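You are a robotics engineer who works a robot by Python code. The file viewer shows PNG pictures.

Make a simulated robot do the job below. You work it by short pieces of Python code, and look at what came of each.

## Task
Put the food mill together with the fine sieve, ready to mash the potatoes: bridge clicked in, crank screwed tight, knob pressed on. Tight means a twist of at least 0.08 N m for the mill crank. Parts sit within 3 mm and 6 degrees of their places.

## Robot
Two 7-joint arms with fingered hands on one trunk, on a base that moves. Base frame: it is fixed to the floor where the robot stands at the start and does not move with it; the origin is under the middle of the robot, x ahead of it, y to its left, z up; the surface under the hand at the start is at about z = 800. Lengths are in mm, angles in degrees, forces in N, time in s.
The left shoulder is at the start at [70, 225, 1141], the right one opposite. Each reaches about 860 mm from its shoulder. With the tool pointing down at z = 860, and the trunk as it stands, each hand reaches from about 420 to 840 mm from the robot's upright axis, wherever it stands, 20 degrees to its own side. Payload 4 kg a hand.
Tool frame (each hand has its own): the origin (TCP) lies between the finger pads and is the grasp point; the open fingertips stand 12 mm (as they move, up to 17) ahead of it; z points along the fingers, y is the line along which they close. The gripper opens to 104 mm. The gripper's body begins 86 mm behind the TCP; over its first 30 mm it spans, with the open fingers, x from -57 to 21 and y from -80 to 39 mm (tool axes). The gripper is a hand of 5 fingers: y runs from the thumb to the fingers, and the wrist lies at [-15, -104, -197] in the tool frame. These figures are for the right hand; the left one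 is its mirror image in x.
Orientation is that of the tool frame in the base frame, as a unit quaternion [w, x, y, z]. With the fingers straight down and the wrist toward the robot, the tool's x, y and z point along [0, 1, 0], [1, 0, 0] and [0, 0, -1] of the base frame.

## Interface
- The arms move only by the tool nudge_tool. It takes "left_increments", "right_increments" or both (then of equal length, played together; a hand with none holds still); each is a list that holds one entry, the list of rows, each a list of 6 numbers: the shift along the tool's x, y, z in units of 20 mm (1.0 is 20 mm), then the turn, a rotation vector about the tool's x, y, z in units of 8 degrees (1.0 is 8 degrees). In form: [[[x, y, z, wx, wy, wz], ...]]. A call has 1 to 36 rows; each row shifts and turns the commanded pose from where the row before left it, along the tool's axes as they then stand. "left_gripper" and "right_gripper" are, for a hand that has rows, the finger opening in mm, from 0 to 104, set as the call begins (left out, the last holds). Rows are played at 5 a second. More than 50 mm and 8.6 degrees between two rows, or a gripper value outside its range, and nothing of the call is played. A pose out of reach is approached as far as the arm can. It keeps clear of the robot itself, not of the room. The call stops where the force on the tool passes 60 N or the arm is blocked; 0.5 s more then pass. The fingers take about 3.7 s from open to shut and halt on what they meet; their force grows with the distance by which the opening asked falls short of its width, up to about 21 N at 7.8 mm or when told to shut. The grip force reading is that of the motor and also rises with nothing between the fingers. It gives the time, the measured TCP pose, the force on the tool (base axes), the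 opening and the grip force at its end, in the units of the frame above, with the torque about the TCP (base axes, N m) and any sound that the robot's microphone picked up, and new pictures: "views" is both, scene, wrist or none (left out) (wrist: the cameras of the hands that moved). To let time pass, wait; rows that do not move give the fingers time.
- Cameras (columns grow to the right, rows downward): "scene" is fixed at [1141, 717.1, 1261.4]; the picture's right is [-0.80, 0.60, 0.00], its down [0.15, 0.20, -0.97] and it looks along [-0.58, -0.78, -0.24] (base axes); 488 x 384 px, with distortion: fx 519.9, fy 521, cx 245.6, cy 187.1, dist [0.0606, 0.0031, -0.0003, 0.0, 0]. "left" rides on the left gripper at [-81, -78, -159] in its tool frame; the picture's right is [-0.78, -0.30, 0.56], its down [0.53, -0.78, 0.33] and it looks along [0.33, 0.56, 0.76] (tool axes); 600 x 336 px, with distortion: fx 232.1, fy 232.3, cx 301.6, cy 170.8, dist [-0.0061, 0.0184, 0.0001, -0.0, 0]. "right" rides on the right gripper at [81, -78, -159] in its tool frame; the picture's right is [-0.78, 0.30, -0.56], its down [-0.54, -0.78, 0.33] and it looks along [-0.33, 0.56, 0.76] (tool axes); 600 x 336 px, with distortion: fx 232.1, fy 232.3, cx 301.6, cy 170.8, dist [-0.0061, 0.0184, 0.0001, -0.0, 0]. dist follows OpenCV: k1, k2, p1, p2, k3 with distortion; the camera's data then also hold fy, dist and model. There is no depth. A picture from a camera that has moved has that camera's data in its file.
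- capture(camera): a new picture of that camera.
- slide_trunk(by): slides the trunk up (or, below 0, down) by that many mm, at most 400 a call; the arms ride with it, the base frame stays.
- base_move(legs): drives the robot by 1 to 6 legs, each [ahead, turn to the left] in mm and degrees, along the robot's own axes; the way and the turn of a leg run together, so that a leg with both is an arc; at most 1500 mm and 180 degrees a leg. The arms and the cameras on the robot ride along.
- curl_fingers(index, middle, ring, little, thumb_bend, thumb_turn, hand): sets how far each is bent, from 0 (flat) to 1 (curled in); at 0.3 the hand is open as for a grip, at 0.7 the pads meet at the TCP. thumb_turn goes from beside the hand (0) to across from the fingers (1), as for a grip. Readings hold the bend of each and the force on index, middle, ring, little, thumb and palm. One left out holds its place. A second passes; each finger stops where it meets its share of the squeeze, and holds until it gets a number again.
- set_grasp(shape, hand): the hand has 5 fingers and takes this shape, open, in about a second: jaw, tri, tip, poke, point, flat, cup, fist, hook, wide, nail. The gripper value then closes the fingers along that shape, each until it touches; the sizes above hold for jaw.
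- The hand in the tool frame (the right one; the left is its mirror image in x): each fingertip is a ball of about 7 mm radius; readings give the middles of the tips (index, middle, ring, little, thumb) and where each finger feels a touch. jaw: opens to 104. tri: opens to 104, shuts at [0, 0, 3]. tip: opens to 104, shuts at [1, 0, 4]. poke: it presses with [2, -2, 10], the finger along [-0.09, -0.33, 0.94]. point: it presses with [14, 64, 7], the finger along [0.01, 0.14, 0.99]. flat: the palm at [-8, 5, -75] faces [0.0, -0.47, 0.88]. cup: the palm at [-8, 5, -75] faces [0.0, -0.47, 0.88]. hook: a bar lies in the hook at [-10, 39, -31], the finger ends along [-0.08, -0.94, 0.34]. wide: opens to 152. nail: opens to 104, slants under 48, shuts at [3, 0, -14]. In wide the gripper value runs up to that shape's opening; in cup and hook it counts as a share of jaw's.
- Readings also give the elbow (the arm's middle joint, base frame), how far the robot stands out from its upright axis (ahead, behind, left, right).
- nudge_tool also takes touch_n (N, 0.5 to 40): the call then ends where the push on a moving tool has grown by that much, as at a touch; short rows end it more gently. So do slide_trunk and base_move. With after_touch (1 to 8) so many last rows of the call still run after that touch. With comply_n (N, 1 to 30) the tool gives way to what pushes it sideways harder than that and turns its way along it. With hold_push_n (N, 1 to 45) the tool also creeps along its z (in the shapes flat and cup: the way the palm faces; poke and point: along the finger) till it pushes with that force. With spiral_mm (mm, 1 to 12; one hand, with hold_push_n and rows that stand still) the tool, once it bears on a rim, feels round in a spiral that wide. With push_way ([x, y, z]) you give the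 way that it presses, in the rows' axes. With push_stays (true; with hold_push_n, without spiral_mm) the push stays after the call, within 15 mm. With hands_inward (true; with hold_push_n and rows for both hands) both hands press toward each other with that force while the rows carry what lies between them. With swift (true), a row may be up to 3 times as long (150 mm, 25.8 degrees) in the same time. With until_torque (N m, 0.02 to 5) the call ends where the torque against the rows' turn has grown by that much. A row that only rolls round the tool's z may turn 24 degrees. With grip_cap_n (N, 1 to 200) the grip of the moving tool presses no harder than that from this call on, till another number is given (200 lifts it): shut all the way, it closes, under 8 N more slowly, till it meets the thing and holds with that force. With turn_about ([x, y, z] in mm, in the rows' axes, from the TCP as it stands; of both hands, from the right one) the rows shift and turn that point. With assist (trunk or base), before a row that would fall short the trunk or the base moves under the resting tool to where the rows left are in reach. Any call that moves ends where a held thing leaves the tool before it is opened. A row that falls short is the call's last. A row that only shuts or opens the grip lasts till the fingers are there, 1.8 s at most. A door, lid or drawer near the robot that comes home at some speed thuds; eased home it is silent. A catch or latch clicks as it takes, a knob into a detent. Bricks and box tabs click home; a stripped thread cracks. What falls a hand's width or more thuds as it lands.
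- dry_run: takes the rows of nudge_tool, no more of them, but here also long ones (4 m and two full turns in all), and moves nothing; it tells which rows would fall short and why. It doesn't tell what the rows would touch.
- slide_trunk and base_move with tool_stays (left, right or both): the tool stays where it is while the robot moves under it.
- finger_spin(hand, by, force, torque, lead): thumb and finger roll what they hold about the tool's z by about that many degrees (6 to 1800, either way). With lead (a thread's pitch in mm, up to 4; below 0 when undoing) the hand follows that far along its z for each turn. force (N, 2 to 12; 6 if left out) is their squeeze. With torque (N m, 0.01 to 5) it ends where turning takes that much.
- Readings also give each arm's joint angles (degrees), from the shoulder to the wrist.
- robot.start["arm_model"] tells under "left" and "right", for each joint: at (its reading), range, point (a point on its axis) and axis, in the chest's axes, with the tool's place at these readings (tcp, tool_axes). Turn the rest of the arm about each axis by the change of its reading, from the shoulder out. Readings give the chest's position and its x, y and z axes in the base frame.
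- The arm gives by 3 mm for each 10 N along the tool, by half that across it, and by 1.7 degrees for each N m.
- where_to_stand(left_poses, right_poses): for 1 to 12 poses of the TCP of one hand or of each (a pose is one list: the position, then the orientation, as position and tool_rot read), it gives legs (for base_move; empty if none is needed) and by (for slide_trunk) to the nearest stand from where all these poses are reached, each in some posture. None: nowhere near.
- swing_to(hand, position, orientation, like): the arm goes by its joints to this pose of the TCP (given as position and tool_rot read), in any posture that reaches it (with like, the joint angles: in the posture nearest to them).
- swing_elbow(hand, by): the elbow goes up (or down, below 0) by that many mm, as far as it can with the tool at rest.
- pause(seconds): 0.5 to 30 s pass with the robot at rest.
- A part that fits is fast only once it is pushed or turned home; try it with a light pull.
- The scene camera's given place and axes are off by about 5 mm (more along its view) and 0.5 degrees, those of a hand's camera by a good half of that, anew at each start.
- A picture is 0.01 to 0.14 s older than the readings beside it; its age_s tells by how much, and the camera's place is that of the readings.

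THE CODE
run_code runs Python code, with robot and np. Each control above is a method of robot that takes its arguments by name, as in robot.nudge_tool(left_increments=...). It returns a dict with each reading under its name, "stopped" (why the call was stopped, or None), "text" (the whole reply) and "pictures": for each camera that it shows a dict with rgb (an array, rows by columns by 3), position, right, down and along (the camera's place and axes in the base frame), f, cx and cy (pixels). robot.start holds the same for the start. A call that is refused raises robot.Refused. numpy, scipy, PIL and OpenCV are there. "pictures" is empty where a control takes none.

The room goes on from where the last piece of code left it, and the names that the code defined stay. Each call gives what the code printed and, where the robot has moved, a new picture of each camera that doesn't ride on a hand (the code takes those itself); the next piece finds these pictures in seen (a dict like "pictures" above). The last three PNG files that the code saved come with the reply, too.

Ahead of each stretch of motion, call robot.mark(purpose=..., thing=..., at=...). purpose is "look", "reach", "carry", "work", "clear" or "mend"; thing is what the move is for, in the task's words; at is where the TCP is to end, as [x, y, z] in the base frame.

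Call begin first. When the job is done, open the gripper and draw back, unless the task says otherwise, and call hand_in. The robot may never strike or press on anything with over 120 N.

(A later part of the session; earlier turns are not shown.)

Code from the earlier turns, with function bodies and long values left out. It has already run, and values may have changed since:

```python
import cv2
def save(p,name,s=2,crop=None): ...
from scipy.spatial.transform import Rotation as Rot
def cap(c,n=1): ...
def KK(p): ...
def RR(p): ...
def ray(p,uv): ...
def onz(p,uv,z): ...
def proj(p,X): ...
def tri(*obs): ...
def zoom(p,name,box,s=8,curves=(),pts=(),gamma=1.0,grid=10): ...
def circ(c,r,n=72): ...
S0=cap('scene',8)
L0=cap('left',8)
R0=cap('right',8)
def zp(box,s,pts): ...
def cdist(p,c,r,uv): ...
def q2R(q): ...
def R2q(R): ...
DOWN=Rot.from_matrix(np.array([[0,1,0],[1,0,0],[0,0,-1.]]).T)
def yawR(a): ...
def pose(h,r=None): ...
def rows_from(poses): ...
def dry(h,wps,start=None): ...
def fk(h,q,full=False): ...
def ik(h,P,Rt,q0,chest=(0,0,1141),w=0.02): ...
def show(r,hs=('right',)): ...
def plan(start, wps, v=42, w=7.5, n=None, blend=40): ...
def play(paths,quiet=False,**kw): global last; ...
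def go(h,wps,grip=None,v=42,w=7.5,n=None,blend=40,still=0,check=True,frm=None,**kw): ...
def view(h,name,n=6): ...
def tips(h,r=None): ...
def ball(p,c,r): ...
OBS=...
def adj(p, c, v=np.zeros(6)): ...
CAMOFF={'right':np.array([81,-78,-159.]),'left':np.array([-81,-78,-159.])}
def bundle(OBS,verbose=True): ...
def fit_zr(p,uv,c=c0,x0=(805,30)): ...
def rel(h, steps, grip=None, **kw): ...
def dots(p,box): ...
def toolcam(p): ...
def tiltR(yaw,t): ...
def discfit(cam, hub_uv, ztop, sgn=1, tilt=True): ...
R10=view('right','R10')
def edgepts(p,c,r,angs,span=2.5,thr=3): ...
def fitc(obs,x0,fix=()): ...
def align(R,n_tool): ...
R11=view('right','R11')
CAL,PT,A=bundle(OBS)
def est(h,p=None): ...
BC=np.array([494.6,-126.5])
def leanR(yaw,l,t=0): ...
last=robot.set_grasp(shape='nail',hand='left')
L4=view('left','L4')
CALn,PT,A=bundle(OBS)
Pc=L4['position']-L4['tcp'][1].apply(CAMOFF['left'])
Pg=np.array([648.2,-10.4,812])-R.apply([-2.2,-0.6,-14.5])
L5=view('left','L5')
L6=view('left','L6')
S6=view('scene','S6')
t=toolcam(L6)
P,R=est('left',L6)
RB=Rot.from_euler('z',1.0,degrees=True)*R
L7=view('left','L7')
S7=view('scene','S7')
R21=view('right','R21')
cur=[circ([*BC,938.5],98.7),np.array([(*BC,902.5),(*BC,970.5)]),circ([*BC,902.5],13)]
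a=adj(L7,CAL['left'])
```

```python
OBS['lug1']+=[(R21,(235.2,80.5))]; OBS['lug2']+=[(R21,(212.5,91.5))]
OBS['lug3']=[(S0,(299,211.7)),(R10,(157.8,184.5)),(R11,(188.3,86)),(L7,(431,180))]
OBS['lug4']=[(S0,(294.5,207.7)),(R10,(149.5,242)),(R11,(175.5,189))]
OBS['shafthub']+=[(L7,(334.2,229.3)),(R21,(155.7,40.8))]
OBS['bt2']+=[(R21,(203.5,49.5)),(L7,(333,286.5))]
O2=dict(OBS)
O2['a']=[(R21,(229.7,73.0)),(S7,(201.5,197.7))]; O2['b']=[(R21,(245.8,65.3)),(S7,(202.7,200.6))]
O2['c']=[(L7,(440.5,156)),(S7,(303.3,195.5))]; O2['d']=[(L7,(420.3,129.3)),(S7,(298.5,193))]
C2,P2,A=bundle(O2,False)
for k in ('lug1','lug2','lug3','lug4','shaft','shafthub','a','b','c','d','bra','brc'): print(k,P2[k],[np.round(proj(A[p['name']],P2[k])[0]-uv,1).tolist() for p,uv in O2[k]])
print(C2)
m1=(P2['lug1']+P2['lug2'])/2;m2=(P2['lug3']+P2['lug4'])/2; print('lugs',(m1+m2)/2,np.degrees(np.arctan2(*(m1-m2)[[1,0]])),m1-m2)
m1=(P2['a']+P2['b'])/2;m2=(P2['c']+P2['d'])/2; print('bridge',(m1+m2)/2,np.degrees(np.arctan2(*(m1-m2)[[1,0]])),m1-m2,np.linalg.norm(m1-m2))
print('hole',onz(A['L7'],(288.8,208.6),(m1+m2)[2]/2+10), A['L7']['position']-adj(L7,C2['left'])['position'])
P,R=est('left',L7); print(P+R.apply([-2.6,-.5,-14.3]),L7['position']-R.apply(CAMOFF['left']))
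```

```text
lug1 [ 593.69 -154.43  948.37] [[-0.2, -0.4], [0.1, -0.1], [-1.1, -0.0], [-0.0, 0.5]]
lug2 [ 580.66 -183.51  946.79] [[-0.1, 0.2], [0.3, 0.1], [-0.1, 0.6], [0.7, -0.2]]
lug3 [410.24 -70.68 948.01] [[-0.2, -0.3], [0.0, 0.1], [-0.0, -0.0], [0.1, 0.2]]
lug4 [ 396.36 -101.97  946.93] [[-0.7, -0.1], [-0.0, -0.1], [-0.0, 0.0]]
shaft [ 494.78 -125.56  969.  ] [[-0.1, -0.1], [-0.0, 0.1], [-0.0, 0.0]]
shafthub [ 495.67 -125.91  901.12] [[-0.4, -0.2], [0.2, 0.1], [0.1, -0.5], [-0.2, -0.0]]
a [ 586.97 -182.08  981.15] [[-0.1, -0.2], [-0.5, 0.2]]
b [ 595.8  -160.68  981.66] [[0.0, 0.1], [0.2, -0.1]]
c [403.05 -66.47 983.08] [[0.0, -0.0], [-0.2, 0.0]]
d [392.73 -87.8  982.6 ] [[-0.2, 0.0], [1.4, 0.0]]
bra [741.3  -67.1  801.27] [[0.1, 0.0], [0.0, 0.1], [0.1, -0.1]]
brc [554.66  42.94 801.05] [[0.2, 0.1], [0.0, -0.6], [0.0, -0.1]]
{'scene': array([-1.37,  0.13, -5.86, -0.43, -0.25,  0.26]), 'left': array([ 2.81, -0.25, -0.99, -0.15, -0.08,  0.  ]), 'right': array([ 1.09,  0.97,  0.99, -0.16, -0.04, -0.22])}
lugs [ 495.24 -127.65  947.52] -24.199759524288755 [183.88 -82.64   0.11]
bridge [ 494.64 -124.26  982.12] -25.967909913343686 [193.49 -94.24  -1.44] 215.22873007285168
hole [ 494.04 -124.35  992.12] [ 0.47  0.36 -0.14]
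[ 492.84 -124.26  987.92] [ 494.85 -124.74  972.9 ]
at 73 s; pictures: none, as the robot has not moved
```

```python
r=rel('left',[(0.2,-0.9,-3,0.9),(0.2,-0.9,-4,0.9)]+[(0,0,-4)]*3+[(0,0,-2.5)]*11,touch_n=3)
def look3(tag):
    l=view('left','L'+tag); s=view('scene','S'+tag); r_=view('right','R'+tag); return l,s,r_
L8,S8,R22=look3('_8'); print(est('left',L8)[0])
zoom(L8,'a.png',(230,100,480,300),5,gamma=.6)
zoom(R22,'b.png',(80,0,330,130),6,gamma=.6)
zoom(S8,'c.png',(190,170,315,245),10)
```

```text
t 76.6 stopped: stopped in row 15 (left hand): the force on the tool changed by as much as was asked; the commanded pose now lies on the row's line, as far along as the tool got
  left pos [ 496.6 -128.6  933.9] yaw/pitch/roll [-111.2    -0.1    -3.01] F [0.2, 0.5, -1.0] T [-0.01, -0.02, -0.03] w 21.4 gf 10.3 [10.3, 0.1, 0.1, 0.0, 11.0, 0.0]
   tips [[-3.3, 17.8, -14.1], [9.4, -2.0, -59.2], [25.5, -3.7, -65.7], [37.0, -5.6, -69.8], [-2.3, -18.7, -14.6]] q [68.1, 3.5, -62.6, 83.9, 89.2, -84.0, -36.8]
    left_touch : [[-3.1, 12.5, -11.5], None, None, None, [-2.1, -13.8, -12.3]]
    left joints allow a turn about the tool's z of : [80.0, -170.0]
    stopped in row 15 (left hand) : the force on the tool changed by as much as was asked; the commanded pose now lies on the row's line, as far along as the tool got
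[ 496.86 -128.21  934.05]
at 77 s; pictures: scene, a.png, b.png, c.png
```

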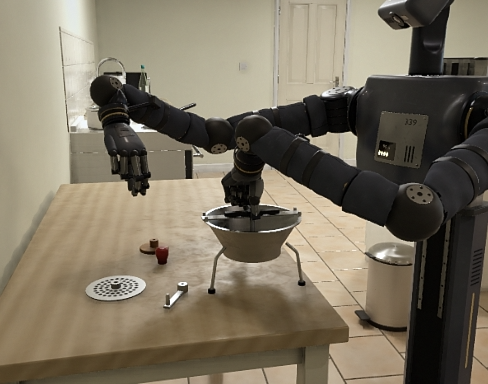

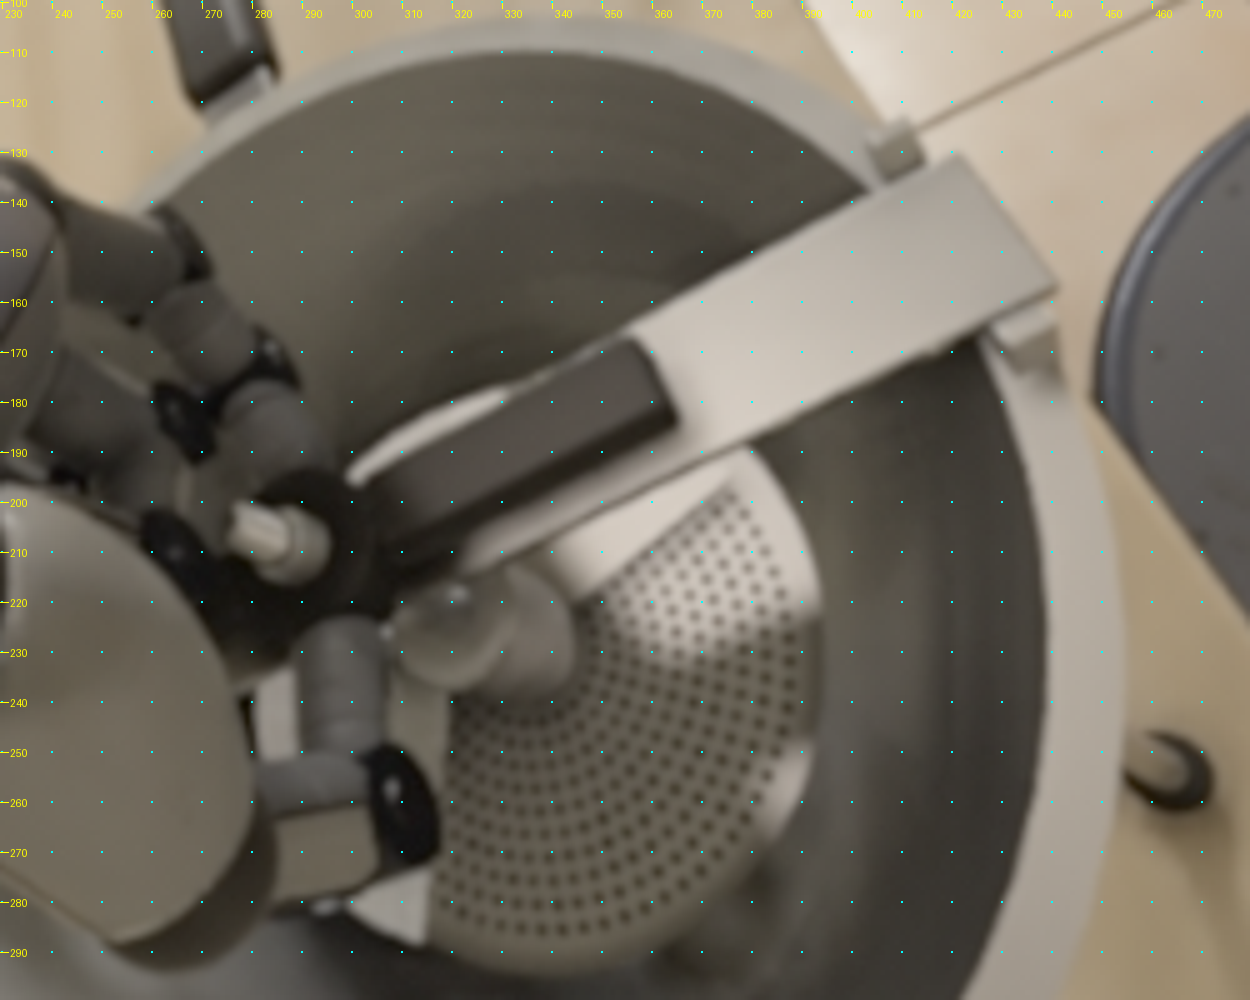

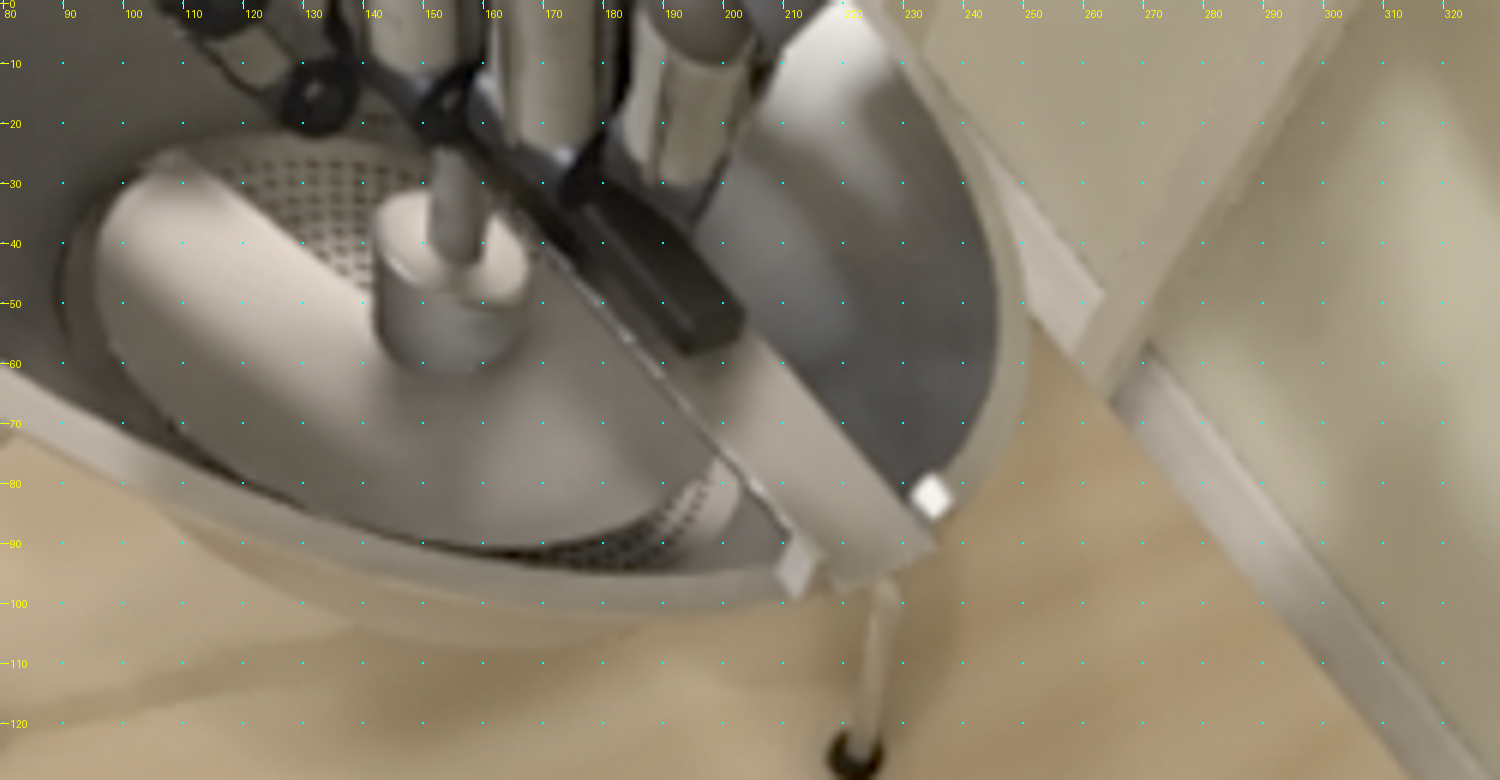

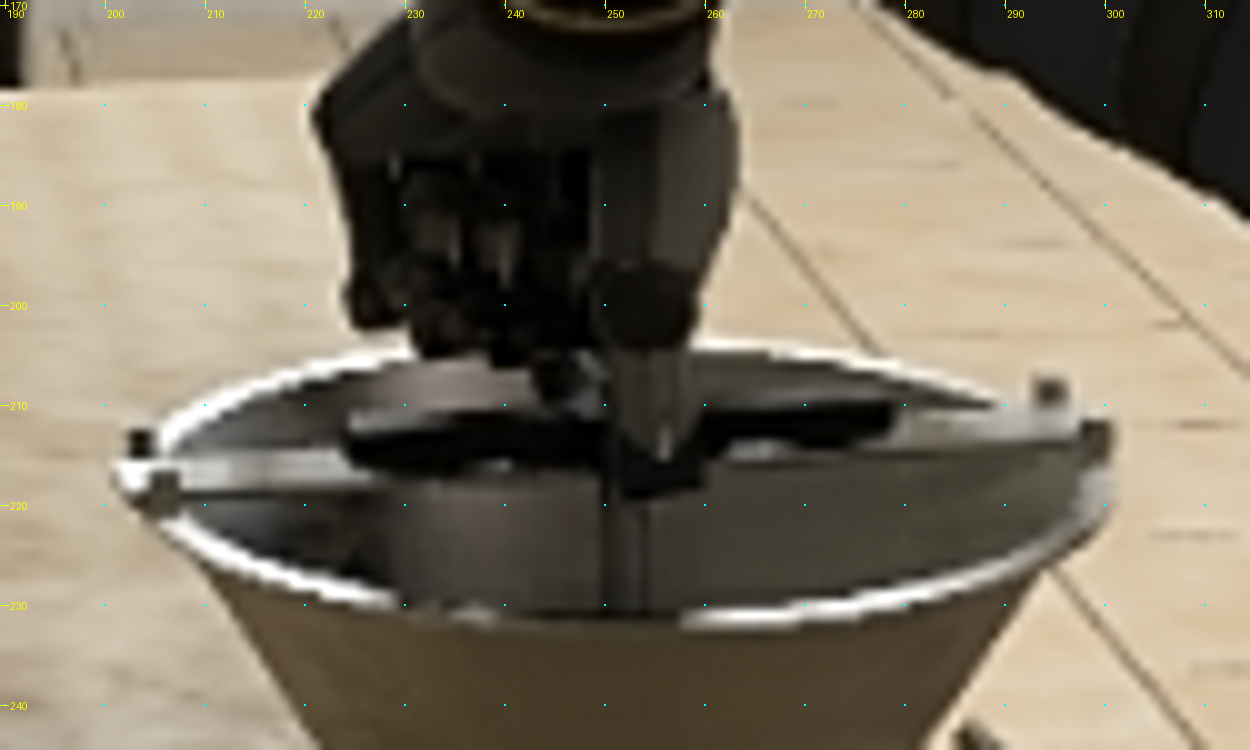

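```python
robot.mark(purpose='work',thing='bridge',at=[496.6,-128.3,930])
r=rel('left',[(0,0,-1.2)]*11,grip=0,grip_cap_n=20,touch_n=20)
print([l for l in last['text'].split('\n') if not l.startswith('left_') and not l.startswith('right_')])
L9,S9,R23=look3('_9'); print(est('left',L9)[0])
zoom(L9,'a.png',(230,100,480,300),5,gamma=.6)
zoom(R23,'b.png',(80,0,330,130),6,gamma=.6)
zoom(S9,'c.png',(190,170,315,245),10)
```

```text
t 79.5 stopped: stopped in row 11 (left hand): the force on the tool changed by as much as was asked; the commanded pose now lies on the row's line, as far along as the tool got
  left pos [ 496.9 -128.5  932.5] yaw/pitch/roll [-111.2    -0.28   -2.74] F [0.0, 1.4, 2.7] T [0.03, -0.01, -0.04] w 21.1 gf 19.6 [17.7, 0.0, 0.0, 0.1, 20.2, 0.1]
   tips [[-2.1, 16.6, -14.3], [9.3, -1.6, -57.6], [25.5, -3.7, -65.7], [37.0, -5.6, -69.8], [-2.3, -18.7, -14.6]] q [67.7, 3.6, -62.4, 83.9, 89.0, -83.7, -37.3]
    left_touch : [[-3.9, 13.5, -9.6], None, None, None, [-1.8, -13.3, -10.6]]
    left joints allow a turn about the tool's z of : [80.0, -170.0]
    heard : snap
    stopped in row 11 (left hand) : the force on the tool changed by as much as was asked; the commanded pose now lies on the row's line, as far along as the tool got
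['time_s: 79.5', "left joints allow a turn about the tool's z of: [80.0, -170.0]", 'trunk travel left (down, up): [-636.0, 304.0]', 'robot x, y, heading: [58.9, 1.8, 0.1]', 'stands out: [689.0, 270.0, 308.0, 476.0]', 'chest position: [59.9, 0.2, 1141.5]', 'chest axes: [[1.0, 0.0014, 0.0003], [-0.0014, 1.0, -0.0002], [-0.0003, 0.0002, 1.0]]', 'heard: snap', "stopped in row 11 (left hand): the force on the tool changed by as much as was asked; the commanded pose now lies on the row's line, as far along as the tool got"]
[ 497.12 -127.58  932.39]
at 79 s; pictures: scene, a.png, b.png, c.png
```

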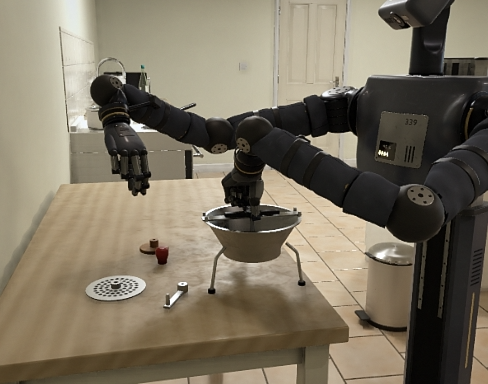

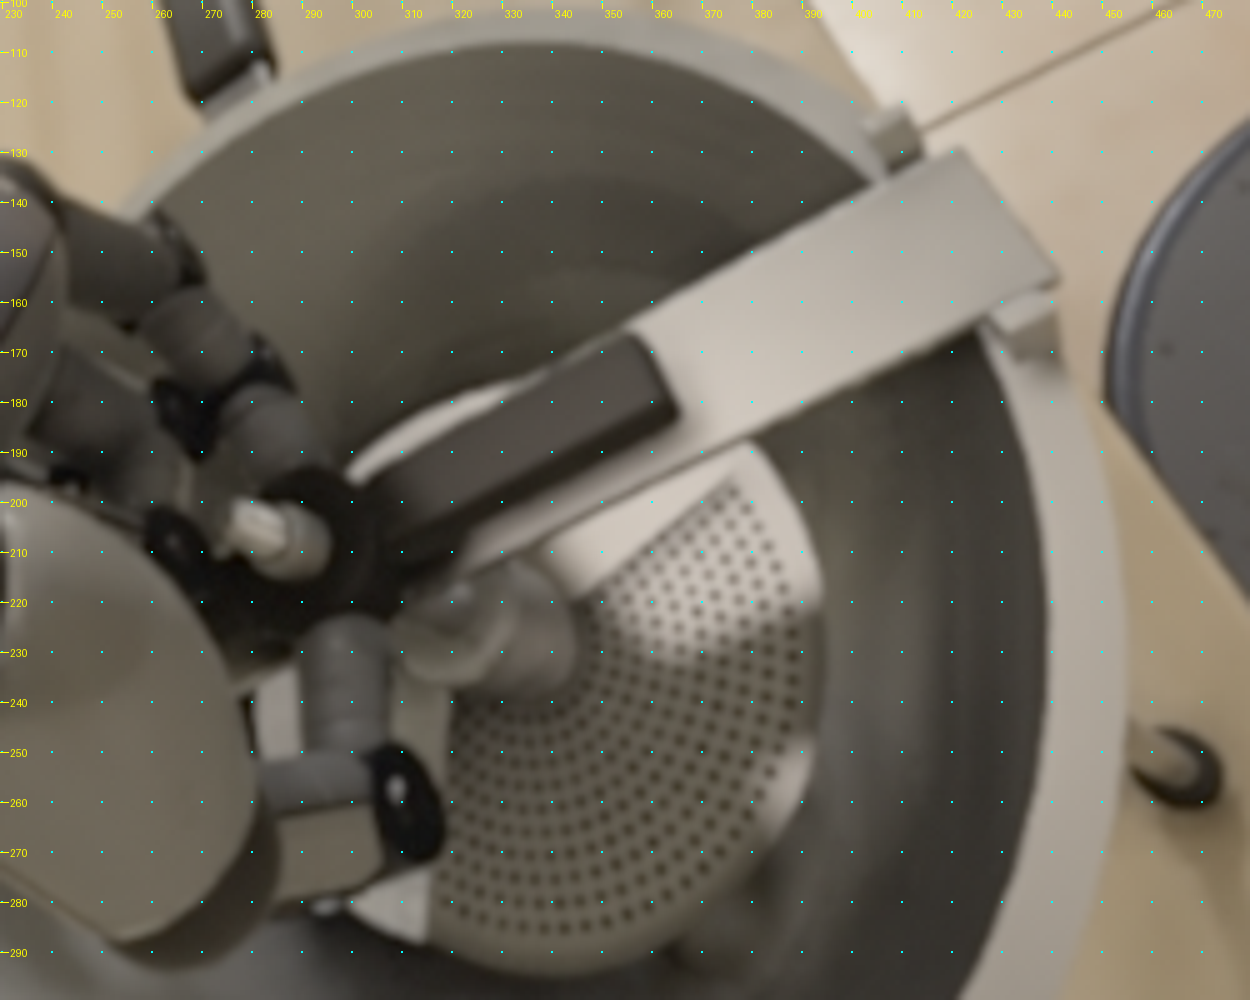

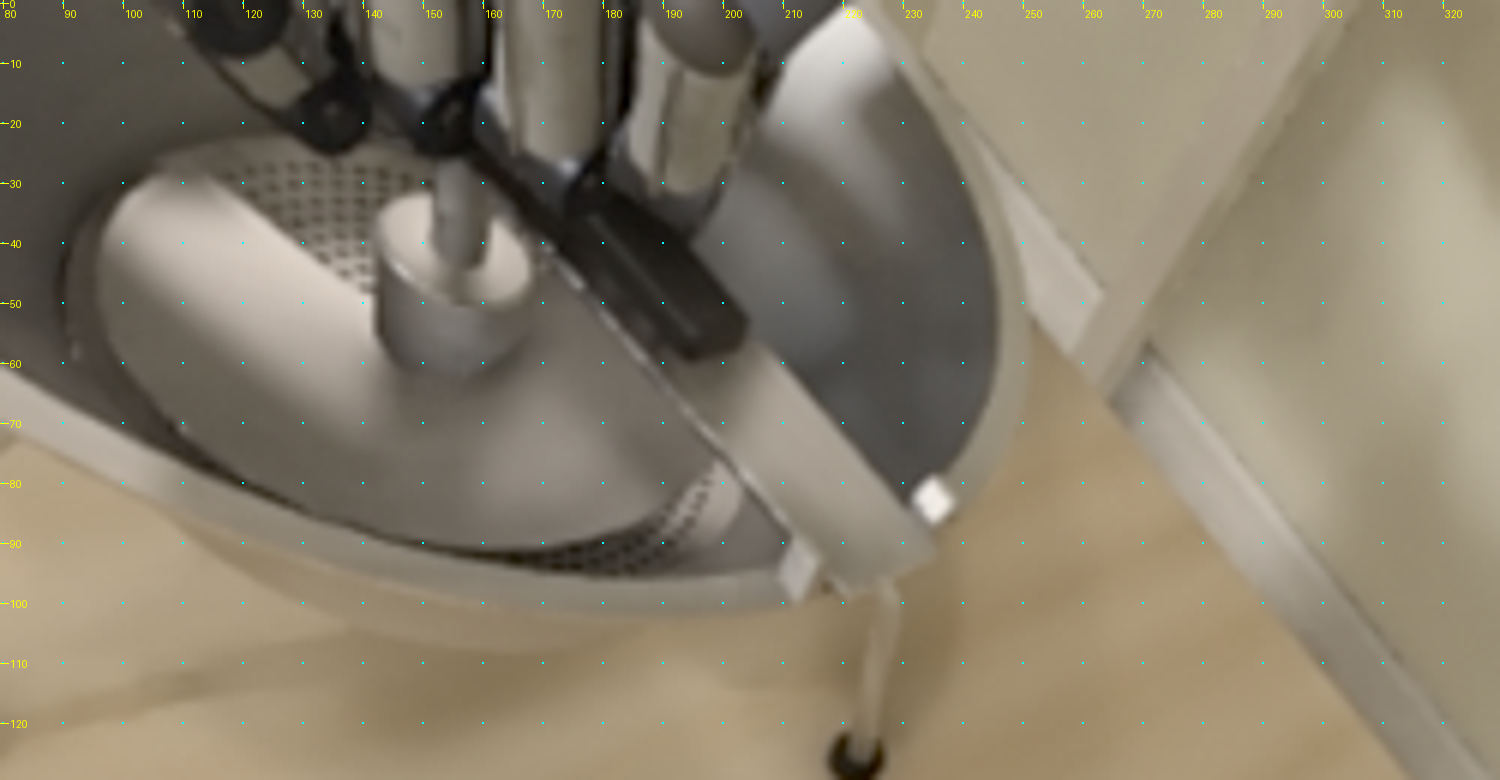

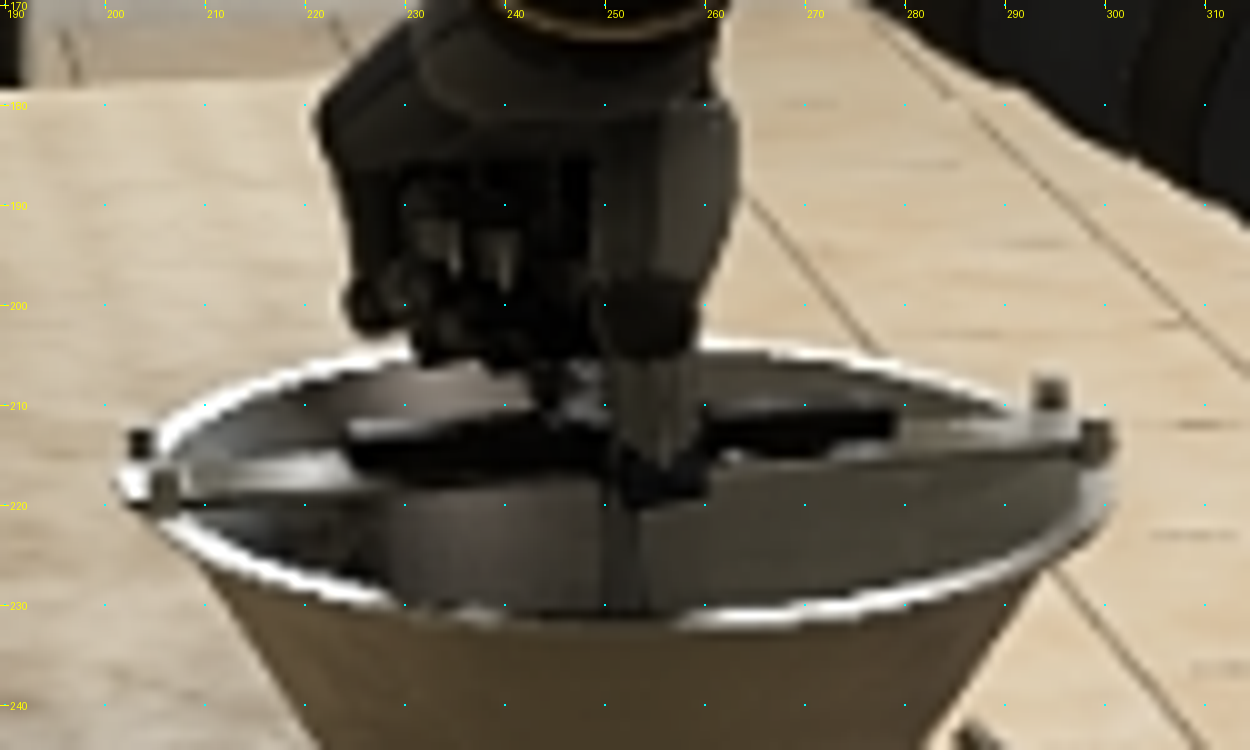

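```python
r=rel('left',[(0,0,1)]*3+[(0,0,0)]*3)
L10,S10,R24=look3('_10'); print(est('left',L10)[0])
def shift(p,q,box):
    x0,y0,x1,y1=box; a=p['rgb'].mean(2)[y0:y1,x0:x1].astype(np.float32); b=q['rgb'].mean(2)[y0:y1,x0:x1].astype(np.float32)
    cc,M=cv2.findTransformECC(a,b,np.eye(2,3,dtype=np.float32),cv2.MOTION_TRANSLATION,(3,100,1e-6),None,3); return round(cc,3),M[:,2]
print('bridge',shift(R23,R24,(185,45,215,68)),'vs before snap',shift(R23,R22,(185,45,215,68)),'rim',shift(R23,R24,(40,60,130,135)),shift(R23,R22,(40,60,130,135)),'table',shift(R23,R24,(220,140,290,175)),shift(R23,R22,(220,140,290,175)))
```

```text
t 80.8 stopped: None
  left pos [ 496.7 -128.2  932.9] yaw/pitch/roll [-111.2    -0.25   -3.22] F [2.7, -1.4, -1.8] T [0.03, 0.0, 0.04] w 20.2 gf 19.8 [17.4, 0.0, 0.0, 0.0, 17.2, 0.0]
   tips [[-2.2, 17.0, -12.9], [8.6, -2.8, -59.1], [25.5, -3.7, -65.7], [37.0, -5.6, -69.8], [-2.3, -18.7, -14.6]] q [67.8, 3.5, -62.4, 83.8, 89.2, -84.1, -37.0]
    left_mean force : [1.61, -1.18, -1.61]
    left_touch : [[-3.0, 13.1, -9.8], None, None, None, [-2.2, -14.2, -11.3]]
    right_mean force : [0.16, -0.09, 0.04]
    left joints allow a turn about the tool's z of : [80.0, -170.0]
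[ 497.36 -127.85  933.13]
bridge (0.986, array([ 0.05, -0.4 ], dtype=float32)) vs before snap (0.988, array([-0.28, -0.9 ], dtype=float32)) rim (0.998, array([-0.55, -0.76], dtype=float32)) (0.997, array([-0.61, -0.54], dtype=float32)) table (0.845, array([-0.26, -0.34], dtype=float32)) (0.928, array([-0.19, -0.27], dtype=float32))
at 81 s; pictures: scene
```

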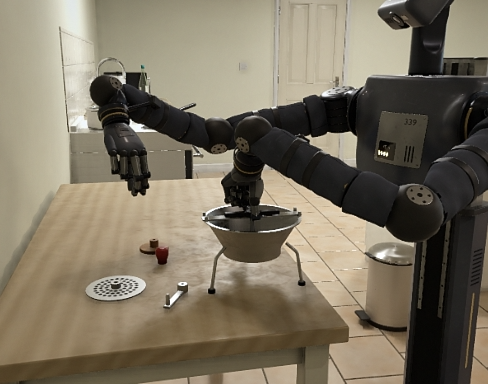

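```python
r=rel('left',[(0,0,0.8)]*2+[(0,0,0)]*3)
L11,S11,R25=look3('_11'); print(est('left',L11)[0])
print('bridge',shift(R24,R25,(185,45,215,68)),'rim',shift(R24,R25,(40,60,130,135)),'table',shift(R24,R25,(220,140,290,175)))
```

```text
t 81.9 stopped: None
  left pos [ 495.9 -128.   933.8] yaw/pitch/roll [-111.2    -0.25   -3.22] F [1.3, -1.1, -4.7] T [0.03, 0.01, 0.08] w 19.6 gf 20.3 [16.7, 0.0, 0.1, 0.0, 16.4, 0.0]
   tips [[-2.2, 17.0, -12.9], [8.6, -2.8, -59.1], [25.5, -3.7, -65.7], [37.0, -5.6, -69.8], [-2.5, -19.0, -14.3]] q [67.8, 3.5, -62.4, 83.9, 89.2, -84.1, -36.8]
    left_mean force : [1.19, -0.81, -4.18]
    left_touch : [[-2.7, 13.5, -9.3], None, None, None, [-1.5, -13.8, -11.5]]
    right_mean force : [0.36, -0.12, -0.18]
    left joints allow a turn about the tool's z of : [80.0, -170.0]
[ 496.16 -127.5   933.98]
bridge (0.987, array([-0.47, -0.75], dtype=float32)) rim (0.978, array([-0.32, -0.42], dtype=float32)) table (0.985, array([-0.01, -0.11], dtype=float32))
at 82 s; pictures: scene
```

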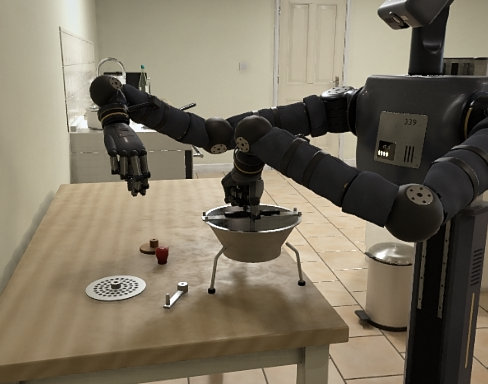

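```python
def camat(h,P,R):
    q=dict({'right':R0,'left':L0}[h]); q['position']=np.array(P)+R.apply(CAMOFF[h])
    for k in('right','down','along'): q[k]=R.apply(DOWN.inv().apply(q[k]))
    return q
print(proj(camat('left',(550,60,960),yawR(-102)),[(495,-126,970),(495,-126,1010),(495,-200,1010),(420,-126,1010),(570,-126,1010),(495,-52,1010)]))
robot.mark(purpose='clear',thing='bridge',at=[550,60,960])
r=rel('left',[(0,0,-2)],quiet=True)
r=rel('left',[(0,0,0)]*2,grip=36)
P,R=est('left')
r=go('left',[((P[0],P[1],988),R),((535,10,985),yawR(-104)),((550,60,960),yawR(-102))],frm=(P,R),blend=15)
L12,S12,R26=look3('_12'); print(est('left',L12)[0])
zoom(L12,'a.png',(200,20,500,260),5,gamma=.7)
zoom(R26,'b.png',(80,0,330,200),6,gamma=.7)
zoom(S12,'c.png',(150,160,330,320),6)
```

```text
[[262.18  68.41]
 [237.25  44.05]
 [221.09  25.86]
 [283.61 -14.63]
 [196.28  95.38]
 [260.25  69.86]]
t 84.1 stopped: None
  left pos [ 495.6 -128.3  933.8] yaw/pitch/roll [-111.22   -0.25   -3.22] F [0.3, -0.4, 0.4] T [0.03, 0.04, 0.0] w 36.0 gf 0.0 [0.0, 0.0, 0.0, 0.0, 0.1, 0.1]
   tips [[-1.7, 25.4, -14.4], [8.9, -3.7, -46.9], [25.0, -7.2, -56.0], [36.6, -7.9, -62.5], [-2.0, -26.3, -14.9]] q [67.8, 3.4, -62.4, 83.7, 89.2, -84.2, -37.0]
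    left_mean force : [0.31, 0.46, -0.48]
    right_mean force : [0.03, 0.12, -0.09]
    left joints allow a turn about the tool's z of : [80.0, -170.0]
t 86.5 stopped: None
  left pos [550.5  60.2 962.1] yaw/pitch/roll [-102.29    0.18    0.56] F [-1.2, 0.3, -0.3] T [0.0, -0.02, 0.02] w 36.0 gf 0.0 [0.0, 0.0, 0.0, 0.1, 0.0, 0.1]
   tips [[-1.7, 25.4, -14.4], [8.9, -3.7, -46.9], [24.8, -6.9, -55.4], [35.5, -7.6, -61.5], [-2.0, -26.3, -14.9]] q [65.3, 29.3, -51.3, 95.1, 95.3, -89.8, -42.8]
    left joints allow a turn about the tool's z of : [130.0, -200.0]
[551.43  60.55 962.18]
at 86 s; pictures: scene, a.png, b.png, c.png
```

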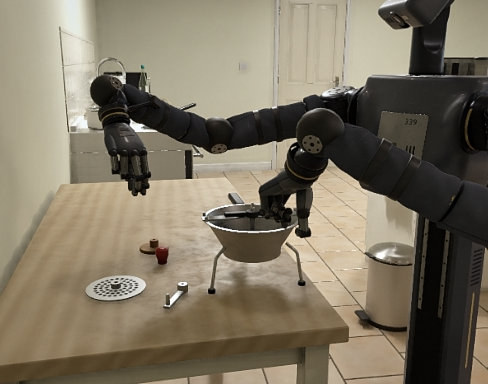

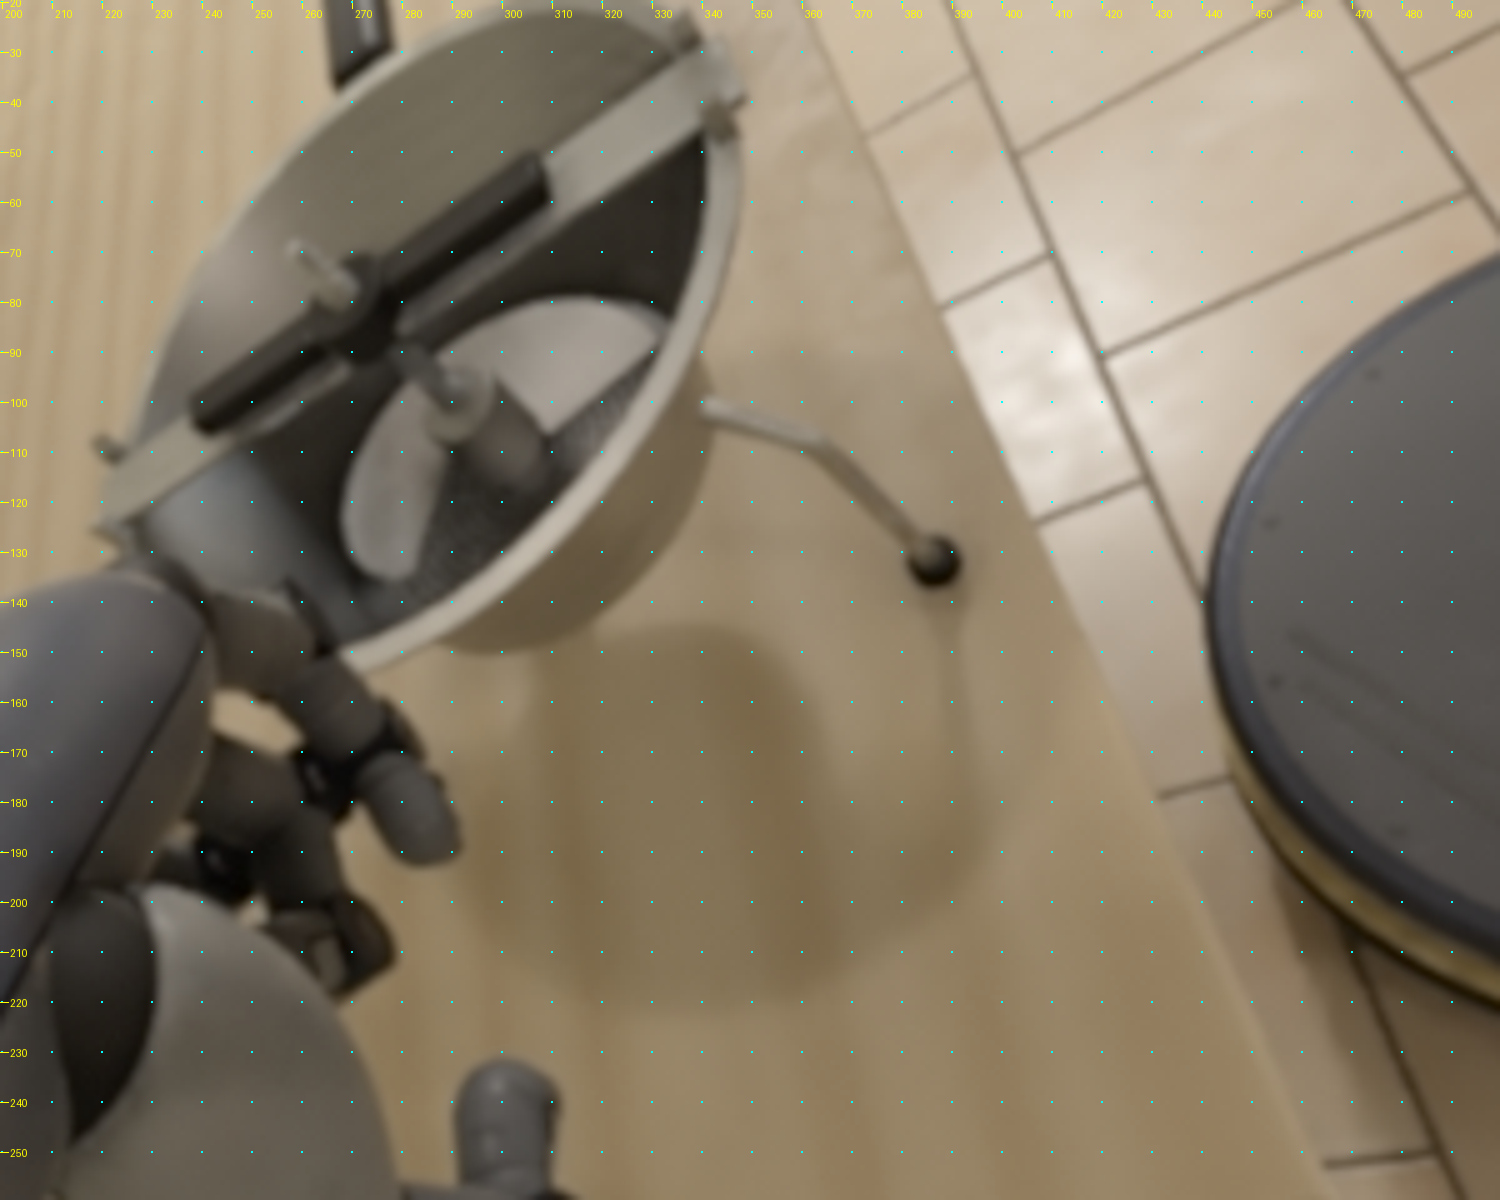

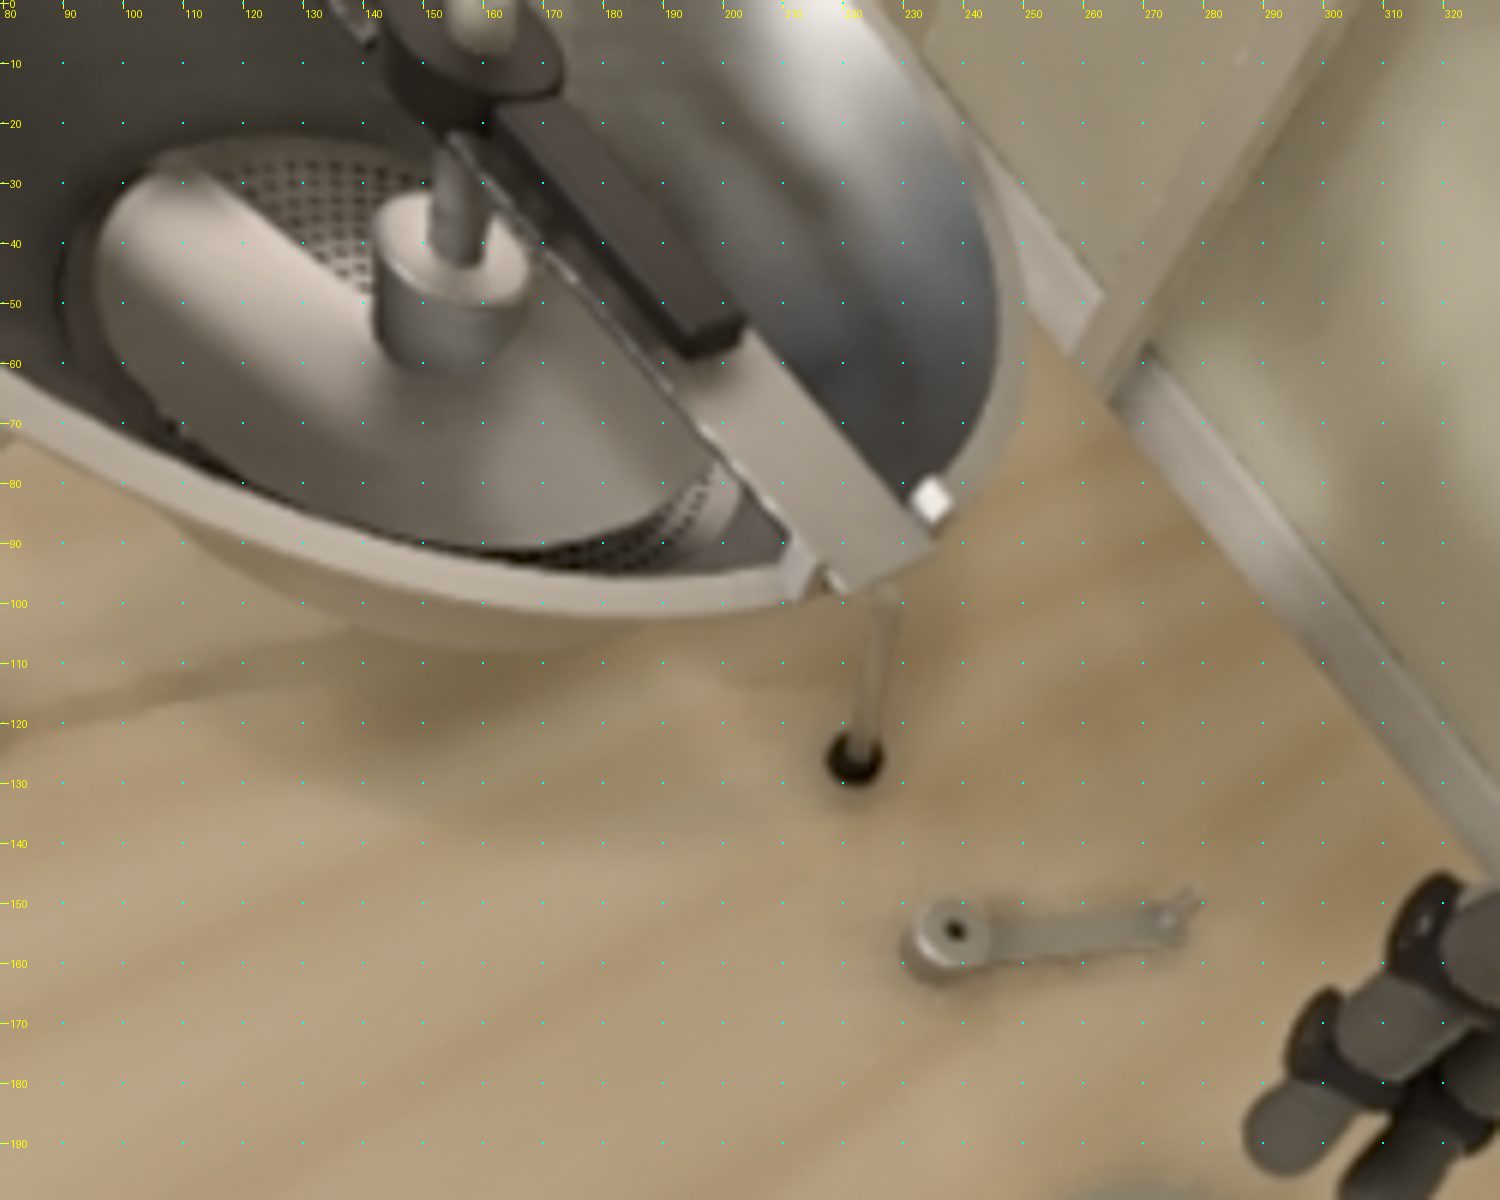

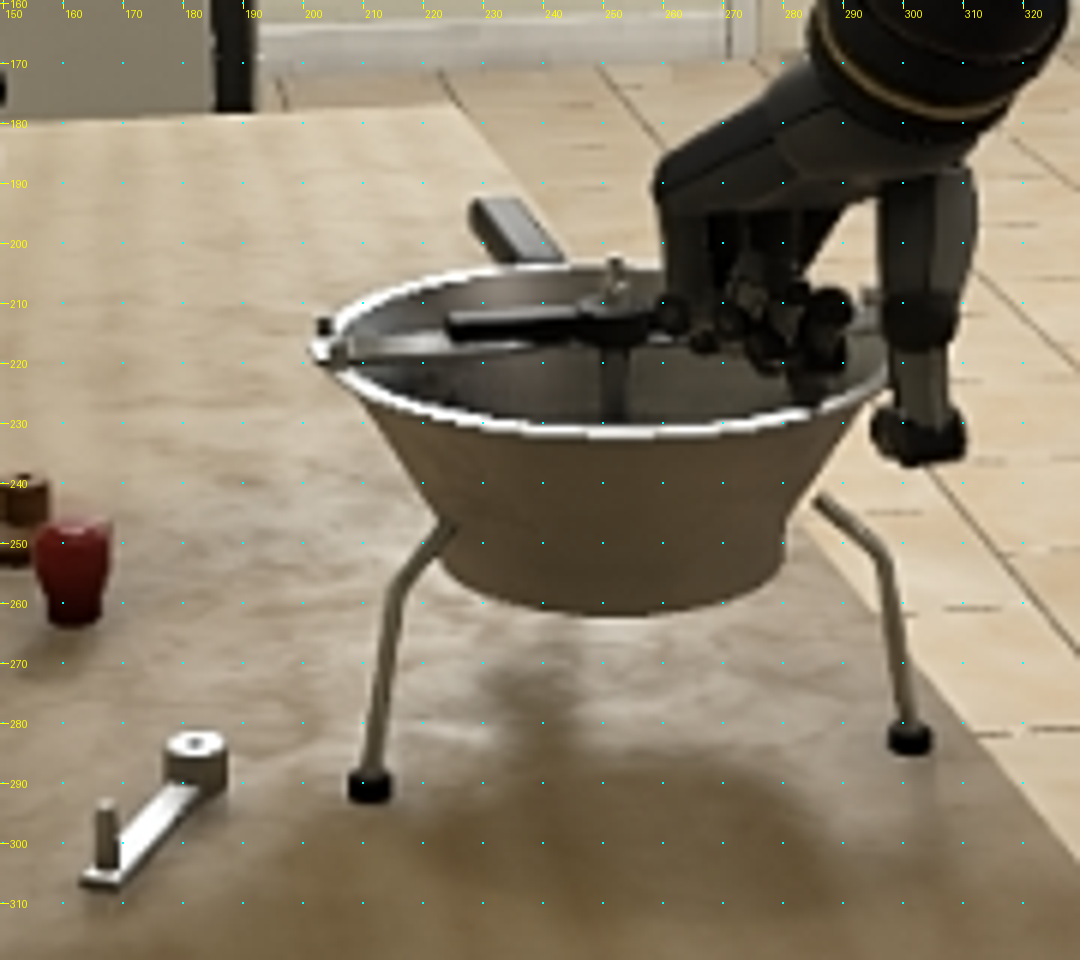

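```python
robot.mark(purpose='reach',thing='crank',at=[653,-156,796])
last=robot.slide_trunk(by=80)
last=robot.set_grasp(shape='nail',hand='right')
r=go('right',[((662,-165,900),yawR(103)),((653.5,-156,826),yawR(105))],frm=est('right'),grip=33)
L13,S13,R27=look3('_13'); print(est('right',R27)[0],last['right_elbow'],last['chest position'])
a=adj(R27,CAL['right'])
zoom(a,'a.png',(240,150,390,280),8,gamma=.7,curves=[circ((650.6,-157.3,815),10.5),circ((650.6,-157.3,800.7),10.5),circ((709.3,-111.7,825.5),3.5)])
zoom(L13,'b.png',(150,20,450,260),4,gamma=.7,grid=20)
```

```text
t 91.6 stopped: None
  right pos [ 653.9 -155.5  826.1] yaw/pitch/roll [104.95  -0.01   0.11] F [-0.3, 0.8, 0.2] T [-0.02, 0.01, 0.02] w 33.7 gf 0.1 [0.1, 0.0, 0.1, 0.0, 0.1, 0.0]
   tips [[1.8, 24.3, -13.9], [-8.8, -3.2, -46.5], [-25.2, -7.2, -54.8], [-37.2, -8.8, -60.8], [2.1, -25.0, -15.9]] q [53.2, 19.0, -41.5, 49.1, 79.6, -89.3, -90.3]
    right joints allow a turn about the tool's z of : [240.0, -30.0]
[ 654.16 -155.59  826.78] [394.8, -319.4, 1042.5] [59.8, 1.2, 1220.7]
at 92 s; pictures: scene, a.png, b.png
```

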